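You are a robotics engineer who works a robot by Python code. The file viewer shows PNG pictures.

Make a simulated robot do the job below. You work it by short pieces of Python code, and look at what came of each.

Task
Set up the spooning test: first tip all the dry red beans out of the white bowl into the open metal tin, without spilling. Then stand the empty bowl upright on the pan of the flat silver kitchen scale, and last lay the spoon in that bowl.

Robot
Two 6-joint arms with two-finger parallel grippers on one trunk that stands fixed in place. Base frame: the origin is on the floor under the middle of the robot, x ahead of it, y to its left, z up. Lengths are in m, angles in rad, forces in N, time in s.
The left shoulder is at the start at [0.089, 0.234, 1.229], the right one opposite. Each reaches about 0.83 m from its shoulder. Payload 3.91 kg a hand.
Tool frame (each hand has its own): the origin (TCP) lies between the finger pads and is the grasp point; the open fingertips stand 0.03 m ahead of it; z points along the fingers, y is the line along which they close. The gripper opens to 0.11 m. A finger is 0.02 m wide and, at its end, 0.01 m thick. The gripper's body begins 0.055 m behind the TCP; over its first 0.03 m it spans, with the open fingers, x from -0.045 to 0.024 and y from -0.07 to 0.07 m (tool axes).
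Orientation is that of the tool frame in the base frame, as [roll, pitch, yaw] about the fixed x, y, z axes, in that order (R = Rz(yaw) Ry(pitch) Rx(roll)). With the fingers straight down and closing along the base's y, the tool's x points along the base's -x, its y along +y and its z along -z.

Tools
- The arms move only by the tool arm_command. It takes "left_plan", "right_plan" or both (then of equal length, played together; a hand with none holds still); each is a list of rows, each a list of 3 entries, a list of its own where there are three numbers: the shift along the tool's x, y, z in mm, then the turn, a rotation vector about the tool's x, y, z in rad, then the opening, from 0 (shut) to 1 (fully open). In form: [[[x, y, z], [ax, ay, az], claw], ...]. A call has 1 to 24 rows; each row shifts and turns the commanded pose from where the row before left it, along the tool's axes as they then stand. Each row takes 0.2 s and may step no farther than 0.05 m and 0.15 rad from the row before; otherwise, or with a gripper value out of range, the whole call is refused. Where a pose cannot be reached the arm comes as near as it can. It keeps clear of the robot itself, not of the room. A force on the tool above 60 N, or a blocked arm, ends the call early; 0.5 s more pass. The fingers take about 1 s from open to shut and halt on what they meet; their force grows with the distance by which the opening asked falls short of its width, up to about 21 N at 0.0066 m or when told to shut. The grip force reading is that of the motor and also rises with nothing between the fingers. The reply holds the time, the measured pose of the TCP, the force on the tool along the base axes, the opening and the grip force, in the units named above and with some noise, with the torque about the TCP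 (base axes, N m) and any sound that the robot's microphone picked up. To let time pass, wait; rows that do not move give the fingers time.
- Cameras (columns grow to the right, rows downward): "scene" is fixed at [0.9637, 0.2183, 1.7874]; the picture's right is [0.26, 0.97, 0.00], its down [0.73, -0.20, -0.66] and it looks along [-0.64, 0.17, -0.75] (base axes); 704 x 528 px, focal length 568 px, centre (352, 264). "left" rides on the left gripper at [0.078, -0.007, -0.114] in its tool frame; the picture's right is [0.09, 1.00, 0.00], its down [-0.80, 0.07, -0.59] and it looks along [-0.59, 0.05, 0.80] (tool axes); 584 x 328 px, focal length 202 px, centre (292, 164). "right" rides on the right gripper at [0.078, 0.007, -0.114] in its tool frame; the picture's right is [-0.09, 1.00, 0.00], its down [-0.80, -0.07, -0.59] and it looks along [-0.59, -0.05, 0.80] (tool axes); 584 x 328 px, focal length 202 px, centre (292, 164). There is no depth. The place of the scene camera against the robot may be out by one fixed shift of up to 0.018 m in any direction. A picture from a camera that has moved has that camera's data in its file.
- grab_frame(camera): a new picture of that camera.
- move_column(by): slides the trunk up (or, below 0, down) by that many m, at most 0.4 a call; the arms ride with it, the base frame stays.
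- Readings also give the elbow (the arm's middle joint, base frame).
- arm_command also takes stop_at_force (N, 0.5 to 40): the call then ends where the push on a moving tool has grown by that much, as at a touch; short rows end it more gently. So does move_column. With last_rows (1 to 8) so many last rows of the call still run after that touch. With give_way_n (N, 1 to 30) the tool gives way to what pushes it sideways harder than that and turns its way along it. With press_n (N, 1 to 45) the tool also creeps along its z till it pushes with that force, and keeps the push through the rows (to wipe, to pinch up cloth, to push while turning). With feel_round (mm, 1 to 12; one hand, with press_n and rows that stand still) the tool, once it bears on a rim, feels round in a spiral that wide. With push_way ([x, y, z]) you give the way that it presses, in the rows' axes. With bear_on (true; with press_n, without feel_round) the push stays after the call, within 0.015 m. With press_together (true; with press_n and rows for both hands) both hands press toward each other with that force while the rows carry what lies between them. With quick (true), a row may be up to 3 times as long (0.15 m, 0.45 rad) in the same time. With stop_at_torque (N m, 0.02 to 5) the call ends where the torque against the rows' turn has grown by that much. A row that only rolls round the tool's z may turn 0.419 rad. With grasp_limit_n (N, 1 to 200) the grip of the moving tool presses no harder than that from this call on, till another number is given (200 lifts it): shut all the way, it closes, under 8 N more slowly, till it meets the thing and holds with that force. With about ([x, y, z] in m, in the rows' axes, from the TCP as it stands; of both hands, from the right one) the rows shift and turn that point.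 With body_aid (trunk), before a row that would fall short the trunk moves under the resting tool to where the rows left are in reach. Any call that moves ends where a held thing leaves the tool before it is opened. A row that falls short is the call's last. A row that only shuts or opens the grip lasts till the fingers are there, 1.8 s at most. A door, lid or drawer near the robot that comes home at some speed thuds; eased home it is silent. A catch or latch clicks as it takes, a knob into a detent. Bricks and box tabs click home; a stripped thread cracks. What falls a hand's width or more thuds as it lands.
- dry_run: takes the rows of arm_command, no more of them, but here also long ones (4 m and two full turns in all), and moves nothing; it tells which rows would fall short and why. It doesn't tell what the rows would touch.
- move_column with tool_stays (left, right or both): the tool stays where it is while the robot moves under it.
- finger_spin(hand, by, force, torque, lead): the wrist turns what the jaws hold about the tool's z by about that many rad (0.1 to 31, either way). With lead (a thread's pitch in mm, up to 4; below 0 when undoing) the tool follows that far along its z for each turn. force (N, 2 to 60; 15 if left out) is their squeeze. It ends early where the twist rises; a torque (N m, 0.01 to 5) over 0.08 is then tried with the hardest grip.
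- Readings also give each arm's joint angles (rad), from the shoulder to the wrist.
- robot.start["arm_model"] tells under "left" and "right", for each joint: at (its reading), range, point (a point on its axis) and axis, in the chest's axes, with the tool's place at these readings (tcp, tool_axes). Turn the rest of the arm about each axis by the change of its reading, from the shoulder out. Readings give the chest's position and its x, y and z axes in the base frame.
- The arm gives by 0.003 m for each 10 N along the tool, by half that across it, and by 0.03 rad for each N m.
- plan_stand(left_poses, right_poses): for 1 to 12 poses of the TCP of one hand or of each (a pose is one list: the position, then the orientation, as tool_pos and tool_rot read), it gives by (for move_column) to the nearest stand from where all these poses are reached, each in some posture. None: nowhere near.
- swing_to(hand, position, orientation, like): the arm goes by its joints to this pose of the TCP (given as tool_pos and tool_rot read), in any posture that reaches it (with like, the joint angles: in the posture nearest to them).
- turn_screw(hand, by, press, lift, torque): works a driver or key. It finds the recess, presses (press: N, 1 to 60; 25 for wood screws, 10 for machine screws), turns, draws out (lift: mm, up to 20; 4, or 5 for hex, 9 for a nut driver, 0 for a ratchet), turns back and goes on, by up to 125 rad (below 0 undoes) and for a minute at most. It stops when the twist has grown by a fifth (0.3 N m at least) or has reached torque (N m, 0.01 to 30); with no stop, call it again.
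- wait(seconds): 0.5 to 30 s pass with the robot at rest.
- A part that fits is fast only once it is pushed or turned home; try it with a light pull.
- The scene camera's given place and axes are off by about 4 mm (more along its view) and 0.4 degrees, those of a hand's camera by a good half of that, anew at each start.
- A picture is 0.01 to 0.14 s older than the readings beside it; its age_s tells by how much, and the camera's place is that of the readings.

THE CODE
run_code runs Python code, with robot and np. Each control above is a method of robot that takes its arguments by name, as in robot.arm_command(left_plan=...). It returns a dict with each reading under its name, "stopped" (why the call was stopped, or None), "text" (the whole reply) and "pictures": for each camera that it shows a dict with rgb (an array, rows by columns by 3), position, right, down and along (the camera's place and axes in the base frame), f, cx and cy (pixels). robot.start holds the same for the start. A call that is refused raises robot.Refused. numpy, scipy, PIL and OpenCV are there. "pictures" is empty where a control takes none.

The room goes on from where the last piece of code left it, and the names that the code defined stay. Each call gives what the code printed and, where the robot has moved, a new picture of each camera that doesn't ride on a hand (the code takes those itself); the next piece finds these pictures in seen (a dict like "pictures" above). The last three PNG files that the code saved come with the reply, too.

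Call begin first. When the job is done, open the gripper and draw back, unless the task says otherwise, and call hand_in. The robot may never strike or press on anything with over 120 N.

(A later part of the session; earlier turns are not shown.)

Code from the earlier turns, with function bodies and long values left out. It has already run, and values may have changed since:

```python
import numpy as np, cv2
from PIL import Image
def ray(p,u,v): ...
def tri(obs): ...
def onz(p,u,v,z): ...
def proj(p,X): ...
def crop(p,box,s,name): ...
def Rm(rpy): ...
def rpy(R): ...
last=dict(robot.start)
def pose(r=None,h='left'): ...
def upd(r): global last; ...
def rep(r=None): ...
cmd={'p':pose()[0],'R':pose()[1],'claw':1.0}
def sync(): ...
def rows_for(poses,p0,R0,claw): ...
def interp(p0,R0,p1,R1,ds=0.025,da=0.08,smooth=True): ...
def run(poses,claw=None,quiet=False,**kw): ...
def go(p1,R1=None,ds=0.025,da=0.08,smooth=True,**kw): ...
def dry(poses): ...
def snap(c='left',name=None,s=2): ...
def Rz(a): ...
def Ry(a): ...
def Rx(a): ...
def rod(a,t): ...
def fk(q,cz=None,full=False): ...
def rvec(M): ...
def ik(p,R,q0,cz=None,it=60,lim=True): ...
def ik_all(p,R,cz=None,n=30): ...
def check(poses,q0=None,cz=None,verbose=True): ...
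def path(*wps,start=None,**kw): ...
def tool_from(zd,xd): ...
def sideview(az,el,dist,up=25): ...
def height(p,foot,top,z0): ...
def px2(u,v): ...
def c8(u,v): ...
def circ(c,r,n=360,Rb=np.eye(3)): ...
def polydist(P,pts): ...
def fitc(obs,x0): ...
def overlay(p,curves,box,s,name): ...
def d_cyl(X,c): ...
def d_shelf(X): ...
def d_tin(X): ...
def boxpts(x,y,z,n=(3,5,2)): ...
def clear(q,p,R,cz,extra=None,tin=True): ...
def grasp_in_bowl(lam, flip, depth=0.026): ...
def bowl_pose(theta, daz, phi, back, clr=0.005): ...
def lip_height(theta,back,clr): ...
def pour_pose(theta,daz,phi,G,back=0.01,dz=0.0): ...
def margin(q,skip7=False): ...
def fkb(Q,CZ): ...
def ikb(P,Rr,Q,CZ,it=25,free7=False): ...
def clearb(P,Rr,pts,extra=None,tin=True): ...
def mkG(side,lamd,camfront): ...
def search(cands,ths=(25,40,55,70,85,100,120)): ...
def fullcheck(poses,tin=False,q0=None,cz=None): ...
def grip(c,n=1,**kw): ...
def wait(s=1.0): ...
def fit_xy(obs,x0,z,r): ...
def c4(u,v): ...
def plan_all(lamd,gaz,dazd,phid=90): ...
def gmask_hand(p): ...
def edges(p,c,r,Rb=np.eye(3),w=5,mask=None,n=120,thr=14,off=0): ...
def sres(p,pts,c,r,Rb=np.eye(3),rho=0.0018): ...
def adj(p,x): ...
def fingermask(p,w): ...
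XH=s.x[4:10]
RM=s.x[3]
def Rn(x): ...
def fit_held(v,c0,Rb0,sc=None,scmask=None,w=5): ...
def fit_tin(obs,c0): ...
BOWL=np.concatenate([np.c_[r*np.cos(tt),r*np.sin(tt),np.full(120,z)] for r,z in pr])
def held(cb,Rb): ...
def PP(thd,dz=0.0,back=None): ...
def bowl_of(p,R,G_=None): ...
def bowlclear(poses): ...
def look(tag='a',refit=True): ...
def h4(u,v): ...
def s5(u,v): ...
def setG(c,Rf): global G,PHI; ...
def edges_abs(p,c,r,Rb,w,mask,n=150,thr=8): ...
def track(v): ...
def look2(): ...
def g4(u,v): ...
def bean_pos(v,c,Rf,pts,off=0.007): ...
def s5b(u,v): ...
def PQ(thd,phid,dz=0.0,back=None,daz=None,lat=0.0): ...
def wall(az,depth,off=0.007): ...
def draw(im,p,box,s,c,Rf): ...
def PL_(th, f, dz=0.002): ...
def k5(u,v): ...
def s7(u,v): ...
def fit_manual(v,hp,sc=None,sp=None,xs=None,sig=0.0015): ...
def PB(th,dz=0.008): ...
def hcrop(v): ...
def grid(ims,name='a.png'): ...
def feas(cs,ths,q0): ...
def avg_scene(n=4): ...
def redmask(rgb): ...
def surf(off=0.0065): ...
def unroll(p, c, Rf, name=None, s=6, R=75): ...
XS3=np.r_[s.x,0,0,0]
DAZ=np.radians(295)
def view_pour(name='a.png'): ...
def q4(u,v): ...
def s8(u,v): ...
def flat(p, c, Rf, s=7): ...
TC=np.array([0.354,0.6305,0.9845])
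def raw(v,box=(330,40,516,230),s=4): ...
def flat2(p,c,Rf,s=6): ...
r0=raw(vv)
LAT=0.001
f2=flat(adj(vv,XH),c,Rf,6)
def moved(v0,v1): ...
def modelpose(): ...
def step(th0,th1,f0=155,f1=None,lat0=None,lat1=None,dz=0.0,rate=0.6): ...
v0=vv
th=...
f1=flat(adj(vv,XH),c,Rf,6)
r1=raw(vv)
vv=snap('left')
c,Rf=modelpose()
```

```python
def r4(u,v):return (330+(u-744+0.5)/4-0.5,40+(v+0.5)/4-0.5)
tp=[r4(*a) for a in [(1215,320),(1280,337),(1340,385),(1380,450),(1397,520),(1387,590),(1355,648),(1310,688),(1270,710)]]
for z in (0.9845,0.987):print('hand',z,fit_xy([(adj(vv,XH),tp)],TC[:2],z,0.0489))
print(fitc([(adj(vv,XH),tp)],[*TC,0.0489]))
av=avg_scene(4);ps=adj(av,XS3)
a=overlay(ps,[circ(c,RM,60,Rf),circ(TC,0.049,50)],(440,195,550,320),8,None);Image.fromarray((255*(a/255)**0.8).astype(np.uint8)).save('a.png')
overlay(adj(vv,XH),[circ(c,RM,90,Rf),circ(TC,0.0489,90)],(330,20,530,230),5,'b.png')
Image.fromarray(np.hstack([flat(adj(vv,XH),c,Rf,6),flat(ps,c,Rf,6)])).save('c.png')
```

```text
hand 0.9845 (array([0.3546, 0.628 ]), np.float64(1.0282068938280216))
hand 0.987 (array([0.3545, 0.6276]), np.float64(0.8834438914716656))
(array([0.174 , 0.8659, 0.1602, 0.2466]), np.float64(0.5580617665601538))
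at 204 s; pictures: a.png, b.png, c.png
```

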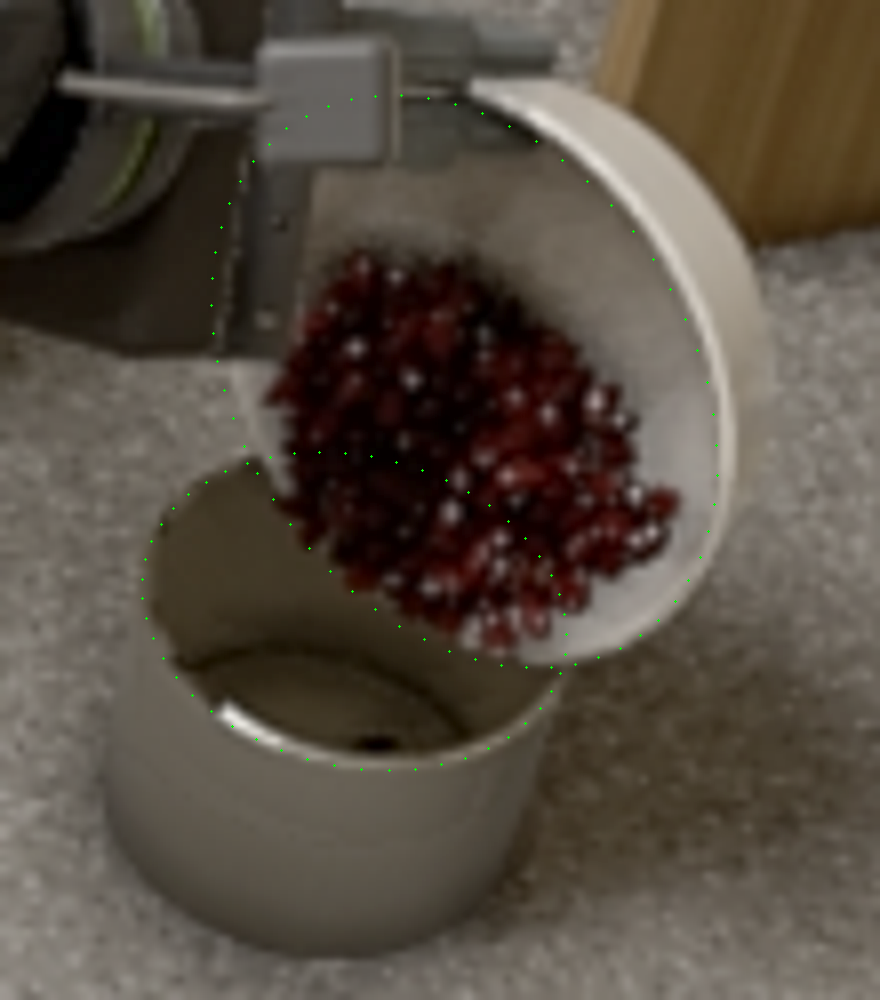

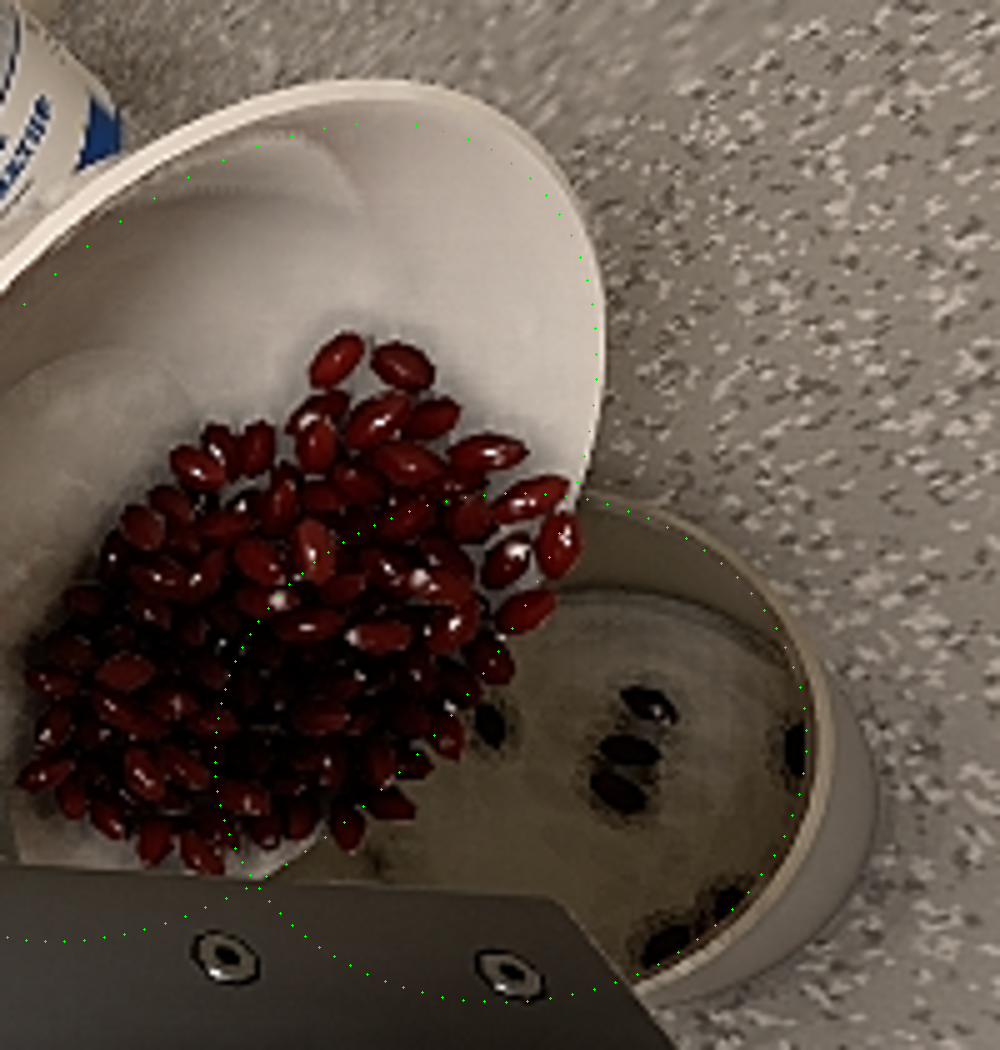

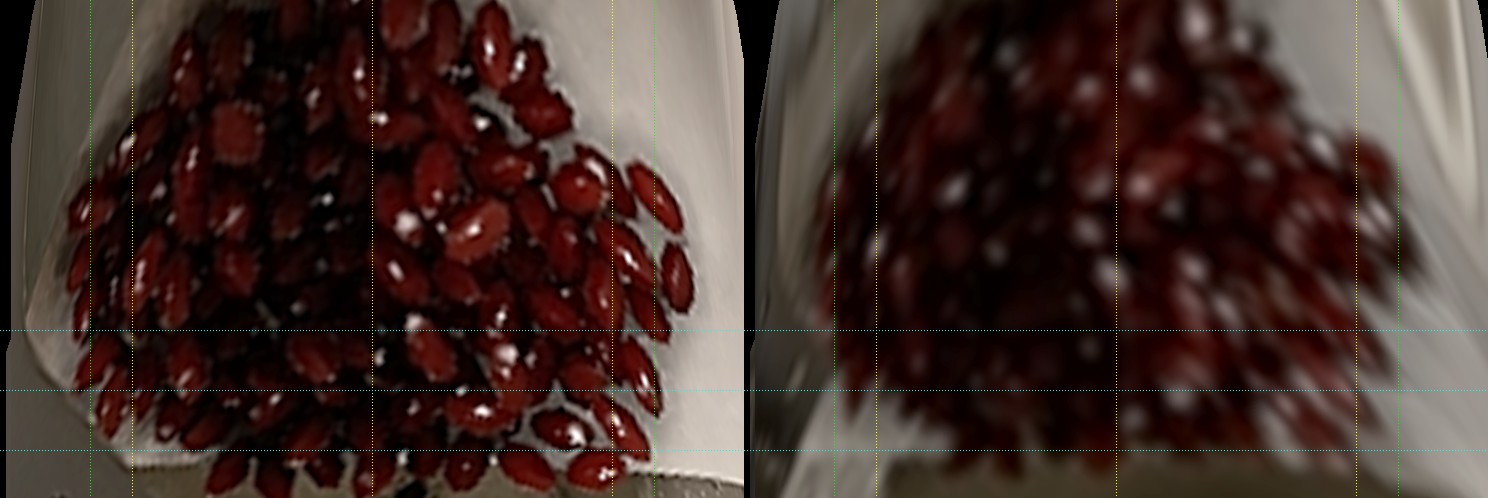

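```python
def k5b(u,v):return (330+(u+0.5)/5-0.5,20+(v+0.5)/5-0.5)
def s8b(u,v):return (440+(u+0.5)/8-0.5,195+(v+0.5)/8-0.5)
hp=[k5b(*a) for a in [(385,80),(280,93),(170,140),(80,197),(10,252),(480,105),(560,178),(598,260),(607,345),(597,440),(300,848),(262,877)]]
sp=[s8b(*a) for a in [(738,420),(722,535),(680,610),(620,652),(555,665),(470,652),(236,380),(252,440),(690,275),(610,155)]]
c,Rf=fit_manual(vv,hp,av,sp,xs=XS3,sig=0.002)
low=circ(c,RM,360,Rf);low=low[low[:,2].argmin()];print('lip',(low-TC)*1000,'clear',d_tin(BOWL@Rf.T+c).min())
d_=np.array([np.cos(DAZ),np.sin(DAZ),0]);l_=np.array([-d_[1],d_[0],0]);print('lat',(low-TC)@l_,'fwd',(low-TC)@d_,'centre lat',(c-TC)@l_)
dn=Rf.T@np.array([0,0,-1.]);print('phi',np.degrees(np.arctan2(dn[1],dn[0])))
Image.fromarray(np.hstack([flat(adj(vv,XH),c,Rf,6),flat(ps,c,Rf,6)])).save('a.png')
```

```text
rot(tool) deg [-0.3  1.  -1.9] shift [-0.1 -2.4  0.6] res [0.4 0.1 0.6 0.4 0.6 0.1 0.6 0.1 0.1 0.6 0.5 0.4 0.  1.2 0.3 0.2 0.1 0.1
 0.1 0.2 0.2 0.7 0.3 0.  0.7]
 tilt 81.6 az 295 centre [0.3507 0.645  1.0548]
lip [0.3203 5.2229 2.3384] clear 0.008987333017856916
lat 0.0024976003443843062 fwd -0.004598145936022394 centre lat 0.003108547396894338
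phi 152.4420908342276
at 204 s; pictures: a.png
```

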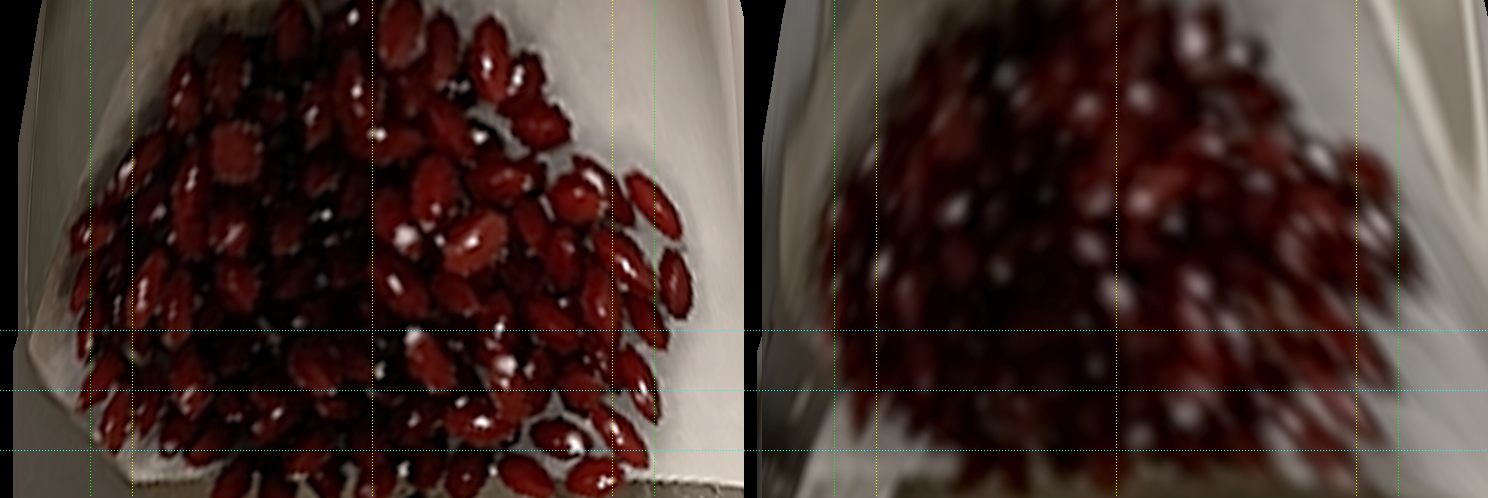

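```python
Gfit=(Rf.T@(pose()[0]-c),Rf.T@pose()[1])
def modelpose():return bowl_of(*pose(),G_=Gfit)
pp=[PQ(t,155,-0.005,lat=LAT) for t in range(82,129,4)]
print([round(float(d_tin(BOWL@bowl_of(p,R,Gfit)[1].T+bowl_of(p,R,Gfit)[0]).min()),4) for p,R in pp])
DZ=-0.005;v0=vv
while th<93:
    vp=vv;vv,c,Rf=step(th,th+1,dz=DZ);th+=1;m=moved(vp,vv);print(th,m,last['left_ft_force'])
    if m[0]>600:break
ims=[raw(vv)];f1=flat(adj(vv,XH),c,Rf,6)
for i in range(2):
    robot.wait(seconds=0.5);ims.append(raw(snap('left')))
wait(0.8);vv=snap('left');c,Rf=modelpose();ims.append(raw(vv))
grid([f1,flat(adj(vv,XH),c,Rf,6)],'a.png');grid(ims,'b.png')
```

```text
[0.0065, 0.0073, 0.0082, 0.0086, 0.0082, 0.0079, 0.0078, 0.0075, 0.0072, 0.0069, 0.0065, 0.006]
83 (213, 373) [0.2, -0.6, -2.5]
84 (167, 198) [-0.8, -0.5, -3.1]
85 (287, 352) [0.3, 0.2, -2.9]
86 (190, 287) [-0.2, 0.6, -2.6]
87 (385, 533) [0.0, 0.1, -2.7]
88 (283, 544) [0.8, -0.4, -2.7]
89 (293, 487) [-0.5, 0.3, -2.5]
90 (309, 426) [0.7, -0.2, -3.1]
91 (3065, 3572) [-0.4, 0.4, -2.1]
t 214.4 pos [0.3266, 0.6198, 1.1088] rot [-1.867, -0.439, 0.349] F [-1.2, 0.0, -2.9] T [-0.11, 0.01, 0.02] w 0.0047 g 16.0 stopped None
   q [-0.082, 0.658, 0.0, 1.738, -0.653, -1.874, -2.653] elbow [0.0715, 0.4471, 1.162] chest [0.0054, 0.0038, 1.4397]
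at 214 s; pictures: scene, a.png, b.png
```

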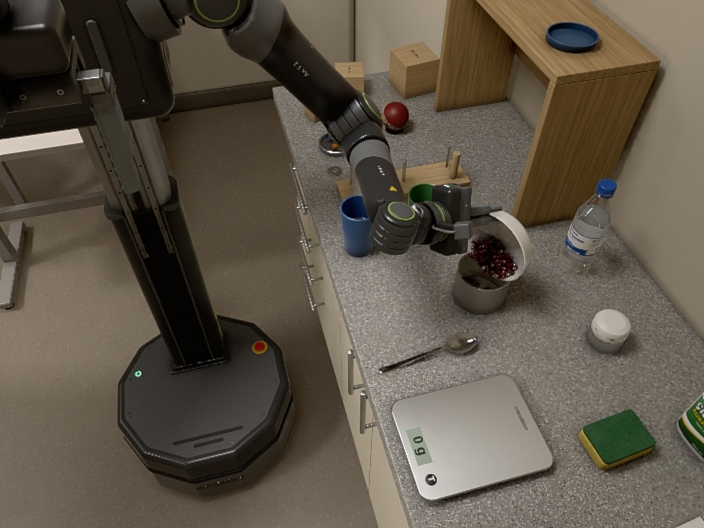

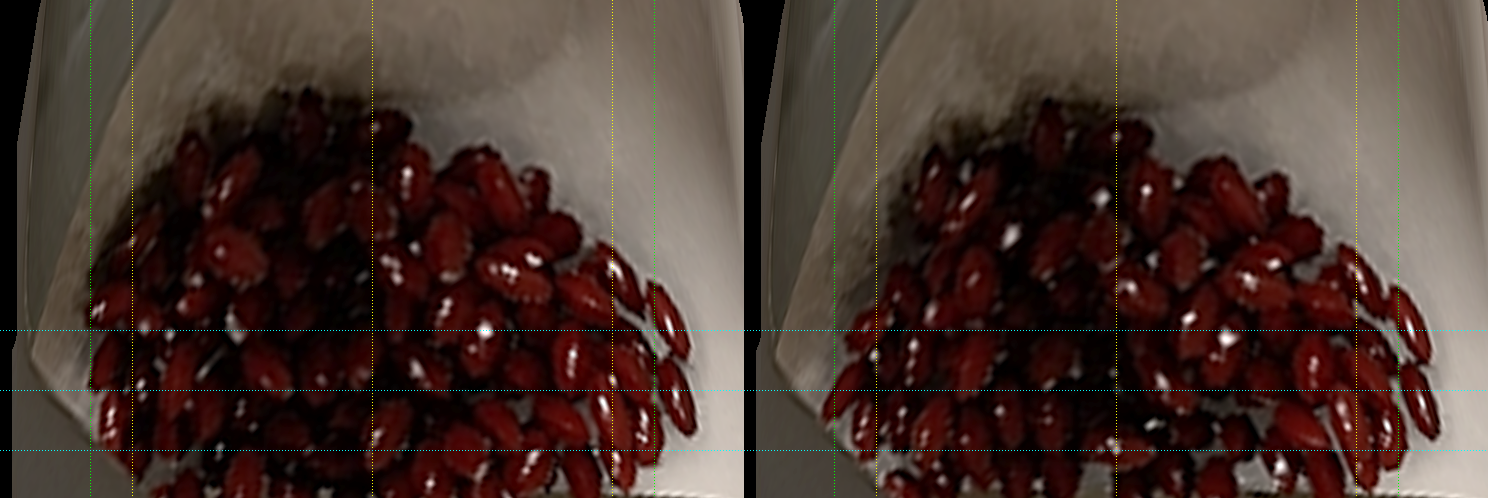

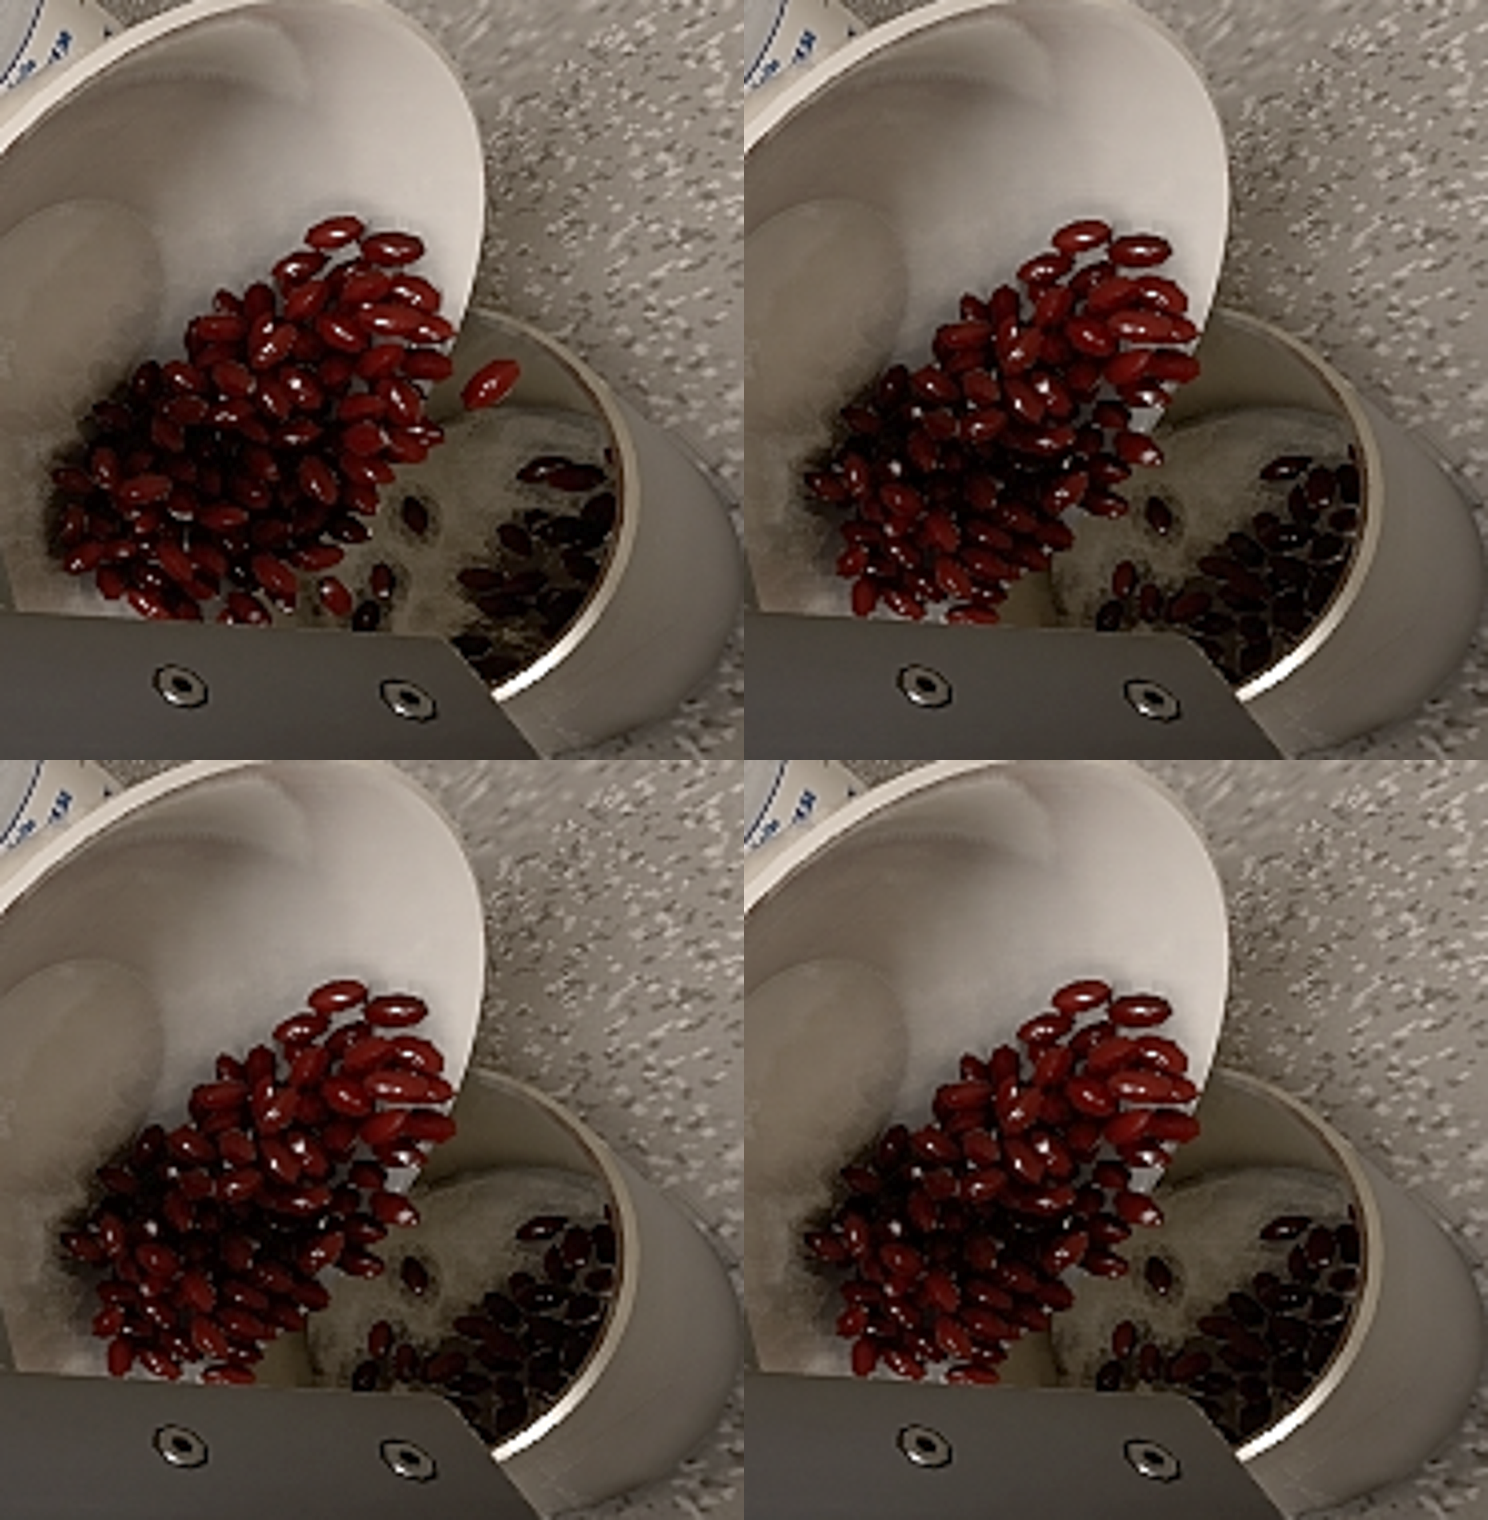

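```python
def nudge(th0,th1,lat1=None):
    global LAT
    lat1=LAT if lat1 is None else lat1;tb=th0-9.5
    pp=[PQ(t,155,DZ+0.001*a,lat=LAT+(lat1-LAT)*a) for t,a in zip(np.linspace(th0,tb,7)[1:],np.linspace(0,1,7)[1:])];LAT=lat1
    r=run(pp,quiet=True);robot.wait(seconds=0.8)
    pp=[PQ(t,155,DZ+0.001*(1-a),lat=LAT) for t,a in zip(np.linspace(tb,th1,7)[1:],np.linspace(0,1,7)[1:])]
    r=run(pp,quiet=True)
    if r['stopped'] or 'sound' in r['text'].lower():rep(r)
    upd(robot.wait(seconds=1.0));vv=snap('left');c,Rf=modelpose();return vv,c,Rf
vv,c,Rf=nudge(91,93.5,-0.001);th=93.5;rep()
Image.fromarray(flat(adj(vv,XH),c,Rf,6)).save('a.png')
av=avg_scene(2);a=np.array(Image.fromarray(av['rgb']).crop((420,195,570,345)).resize((760,760),Image.BICUBIC))
Image.fromarray(np.hstack([raw(vv),a])).save('b.png')
```

```text
t 219.5 pos [0.3273, 0.6152, 1.1091] rot [-1.818, -0.439, 0.33] F [-0.6, -0.2, -2.4] T [-0.13, 0.05, 0.02] w 0.0047 g 15.6 stopped None
   q [-0.08, 0.627, 0.0, 1.728, -0.728, -1.868, -2.67] elbow [0.0735, 0.4396, 1.1577] chest [0.0053, 0.0038, 1.4397]
at 219 s; pictures: scene, a.png, b.png
```

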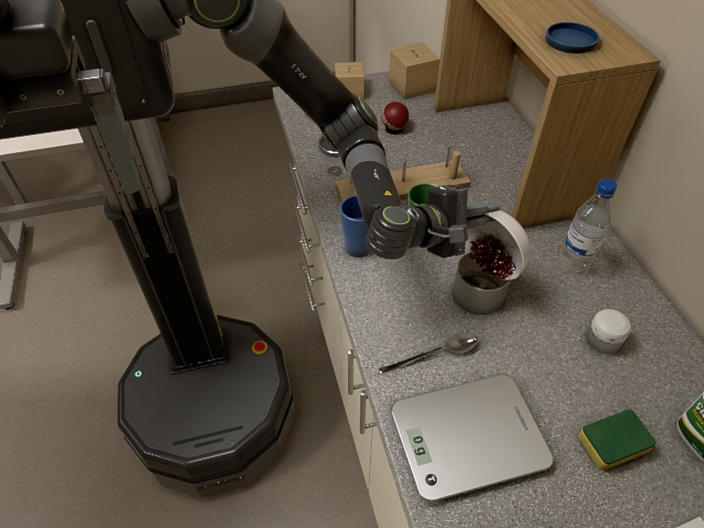

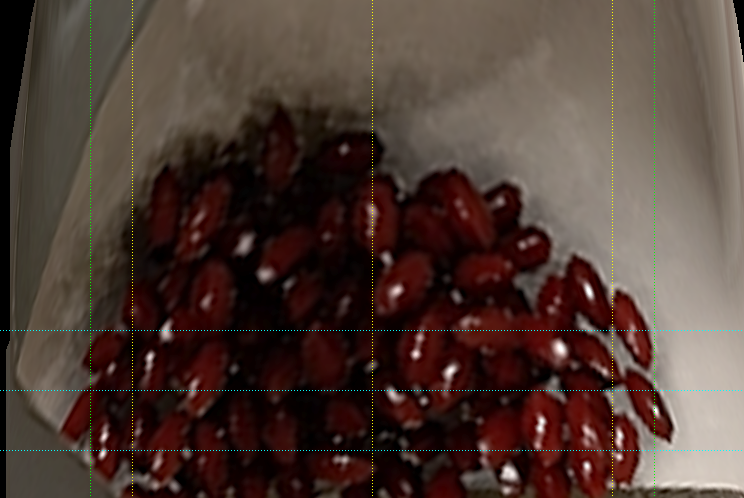

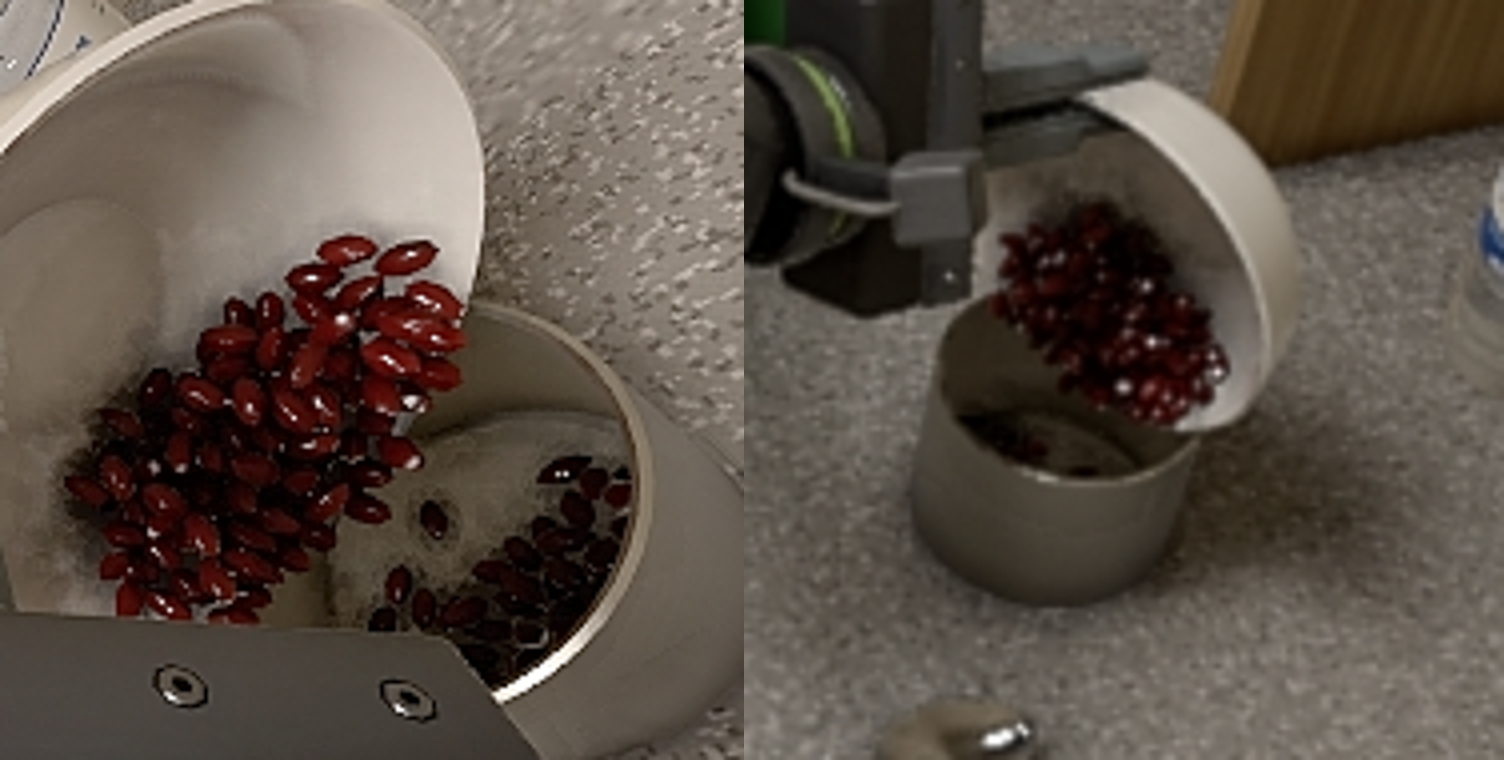

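```python
def show(vv,c,Rf,extra=[]):
    grid(extra+[flat(adj(vv,XH),c,Rf,6)],'a.png')
    av=avg_scene(2);a=np.array(Image.fromarray(av['rgb']).crop((420,195,570,345)).resize((760,760),Image.BICUBIC))
    Image.fromarray(np.hstack([raw(vv),a])).save('b.png')
vv,c,Rf=nudge(93.5,94,0.001);f1=flat(adj(vv,XH),c,Rf,6)
vv,c,Rf=nudge(94,95.5);th=95.5;rep()
show(vv,c,Rf,[f1])
```

```text
t 229.4 pos [0.331, 0.6094, 1.1074] rot [-1.79, -0.438, 0.319] F [-1.1, 0.0, -3.0] T [-0.08, 0.03, -0.02] w 0.0047 g 15.4 stopped None
   q [-0.065, 0.595, 0.0, 1.705, -0.789, -1.859, -2.688] elbow [0.079, 0.4285, 1.1447] chest [0.0054, 0.0037, 1.4397]
at 229 s; pictures: scene, a.png, b.png
```

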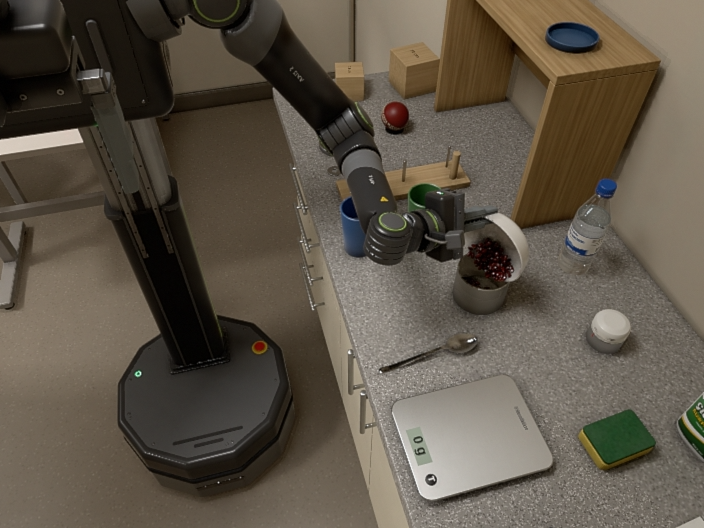

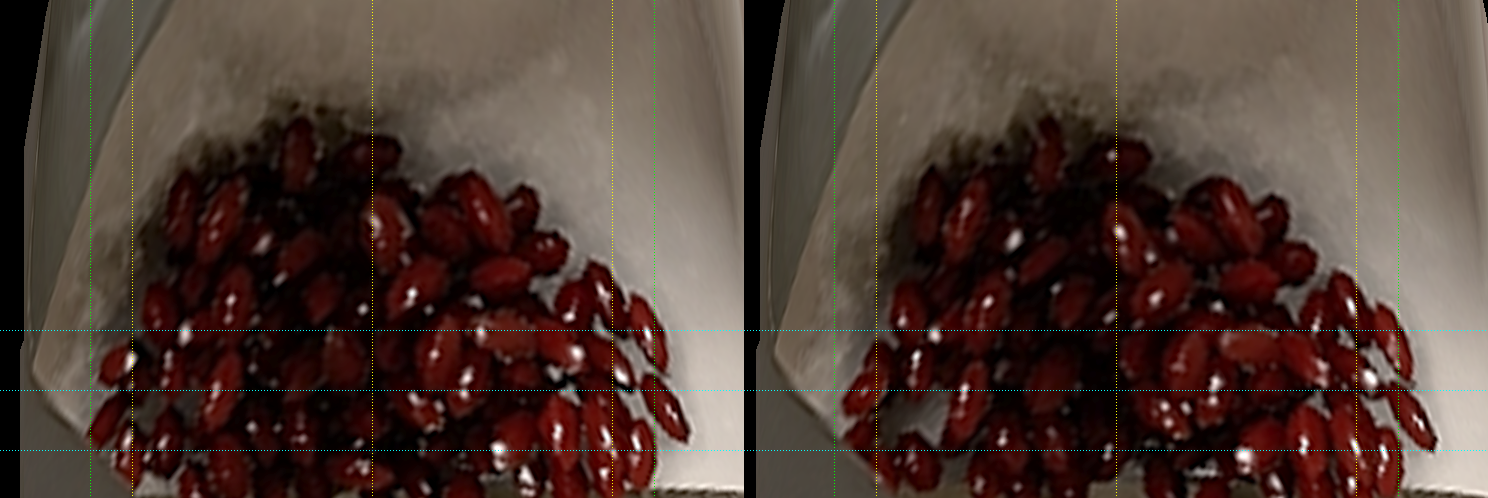

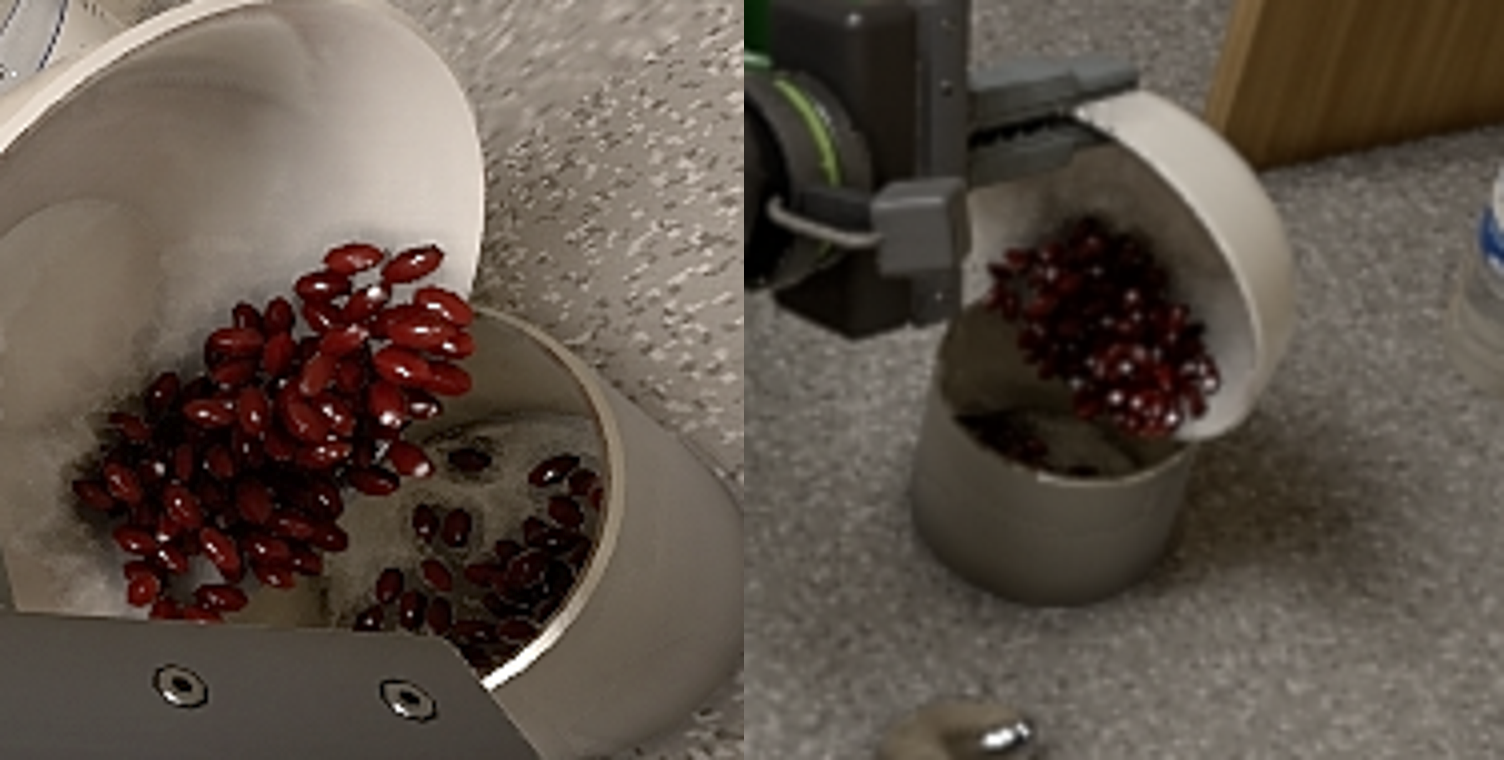

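```python
BACK=0.008
vv,c,Rf=nudge(95.5,96.5,-0.0025);f1=flat(adj(vv,XH),c,Rf,6)
vv,c,Rf=nudge(96.5,98);th=98;rep()
print('clear',d_tin(BOWL@Rf.T+c).min())
show(vv,c,Rf,[f1])
```

```text
t 239.3 pos [0.3301, 0.6075, 1.1074] rot [-1.736, -0.43, 0.294] F [0.6, 0.1, -3.8] T [-0.11, 0.04, -0.02] w 0.0047 g 15.1 stopped None
   q [-0.068, 0.571, 0.0, 1.693, -0.857, -1.848, -2.7] elbow [0.0767, 0.427, 1.1459] chest [0.0054, 0.0037, 1.4397]
clear 0.009811209181156381
at 239 s; pictures: scene, a.png, b.png
```

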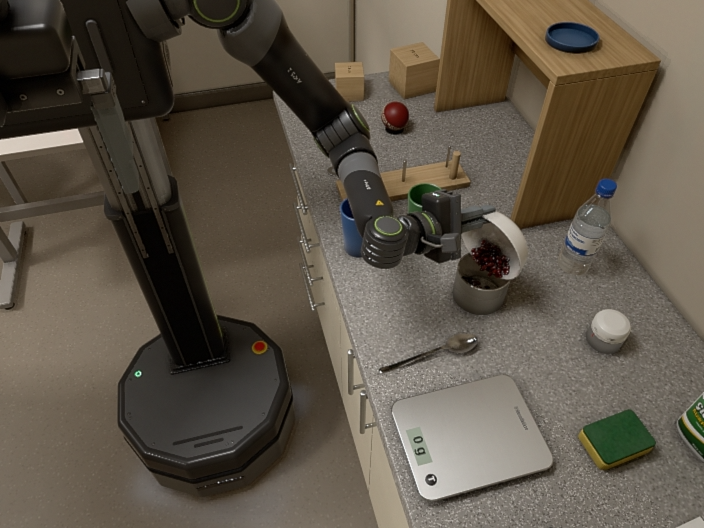

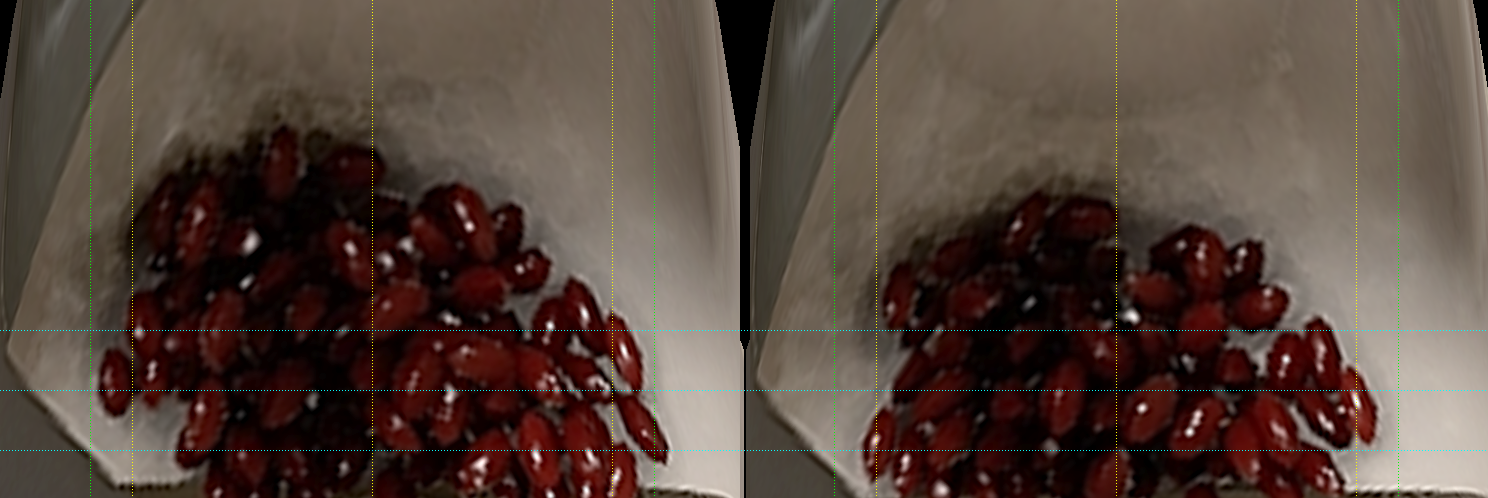

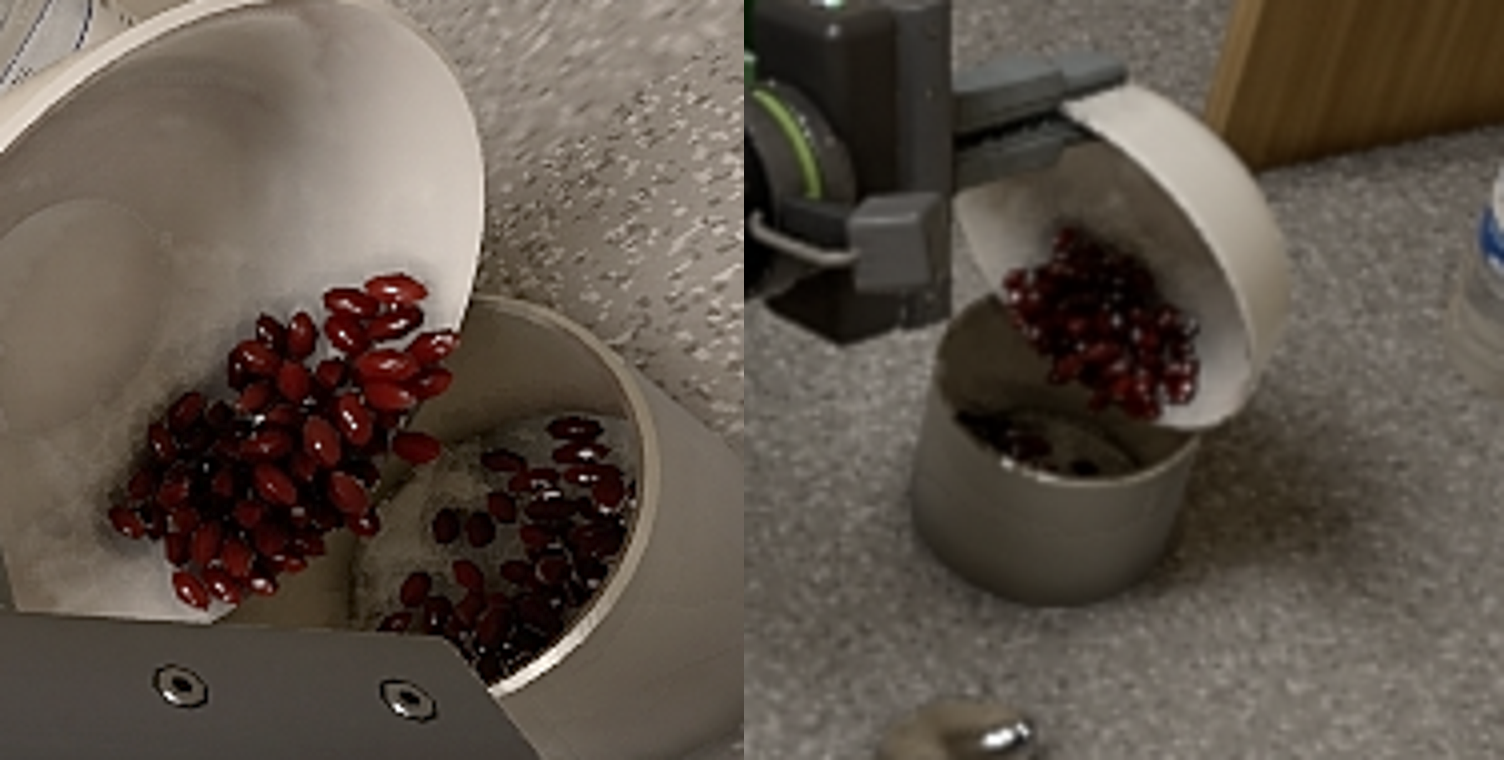

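```python
BACK=0.010;fs=[]
for a,b in [(98,99.5),(99.5,101),(101,102.5),(102.5,104)]:
    vv,c,Rf=nudge(a,b,-0.002);fs.append(flat(adj(vv,XH),c,Rf,6))
th=104;rep();print('clear',d_tin(BOWL@Rf.T+c).min())
show(vv,c,Rf,fs[:-1])
```

```text
t 259.4 pos [0.3344, 0.5957, 1.1022] rot [-1.629, -0.413, 0.252] F [0.2, -0.4, -2.3] T [-0.13, 0.01, 0.03] w 0.0047 g 15.2 stopped None
   q [-0.049, 0.499, 0.0, 1.632, -1.019, -1.817, -2.717] elbow [0.0824, 0.4016, 1.1342] chest [0.0051, 0.0035, 1.4407]
clear 0.008200746501926384
at 259 s; pictures: scene, a.png, b.png
```

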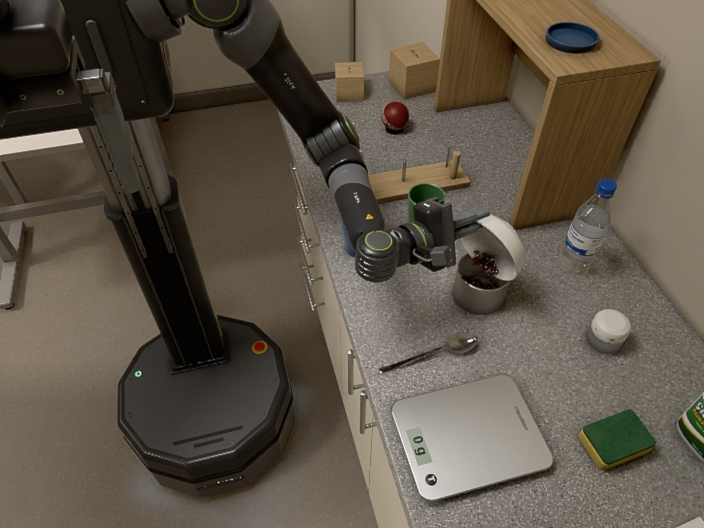

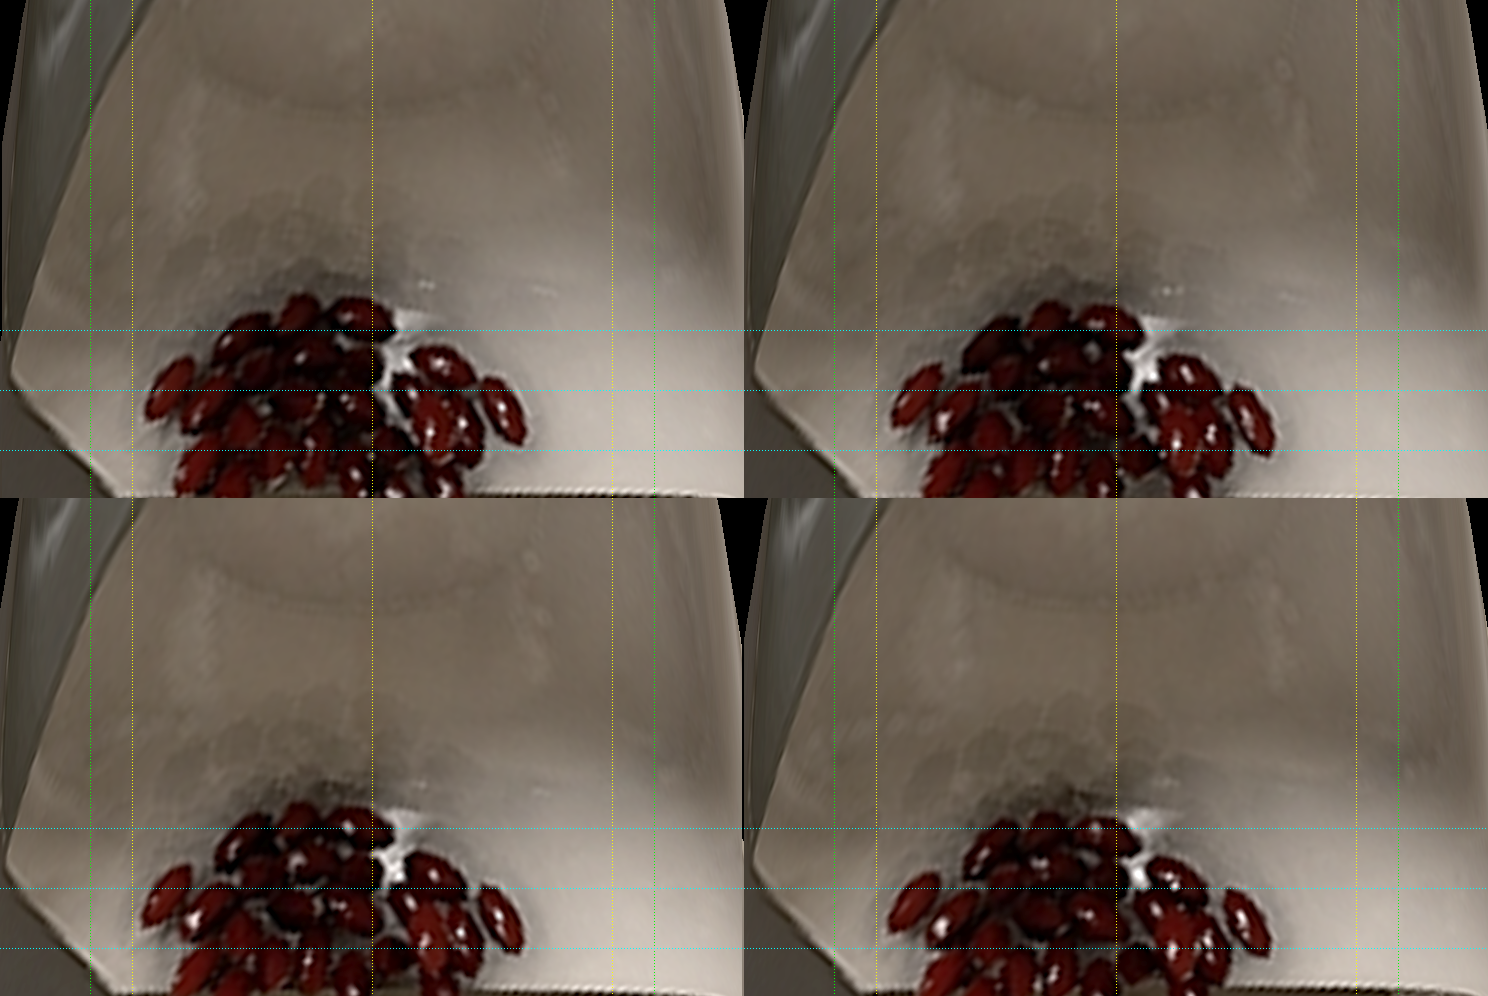

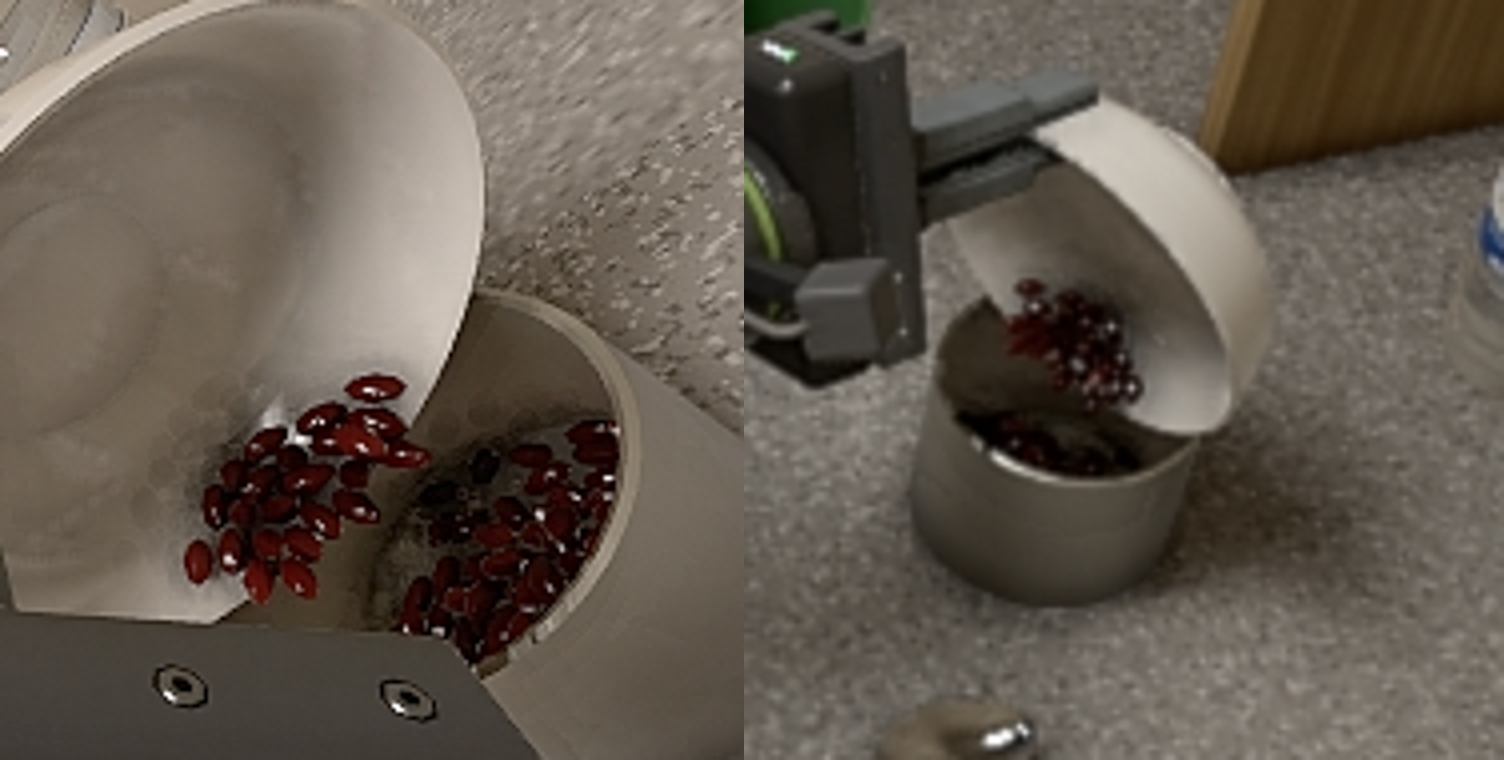

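```python
BACK=0.012
w,m,qs=fullcheck([PQ(t,155,DZ,lat=0.001) for t in range(104,126,3)],tin=True)
rs=[]
for a,b in [(104,108),(108,112),(112,116)]:
    vv,c,Rf=nudge(a,b,0.0);rs.append(raw(vv))
th=116;rep();print('clear',d_tin(BOWL@Rf.T+c).min())
av=avg_scene(2);rs.append(np.array(Image.fromarray(av['rgb']).crop((420,195,570,345)).resize((744,760),Image.BICUBIC)))
grid(rs,'a.png')
```

```text
check: err 0.0000 margin 0.21 elbow z min 1.113 jump 0.08 end q [ 0.05  0.34  0.    1.27 -1.5  -1.76 -2.62]
   clearance 0.026 blue at 7 / 8
t 274.4 pos [0.346, 0.575, 1.0941] rot [-1.408, -0.37, 0.171] F [-0.5, 0.0, -1.6] T [-0.12, -0.04, 0.02] w 0.0047 g 15.6 stopped None
   q [-0.002, 0.396, 0.0, 1.459, -1.307, -1.77, -2.686] elbow [0.0993, 0.3694, 1.1174] chest [0.0067, 0.004, 1.4406]
clear 0.006974279465698775
at 274 s; pictures: scene, a.png
```

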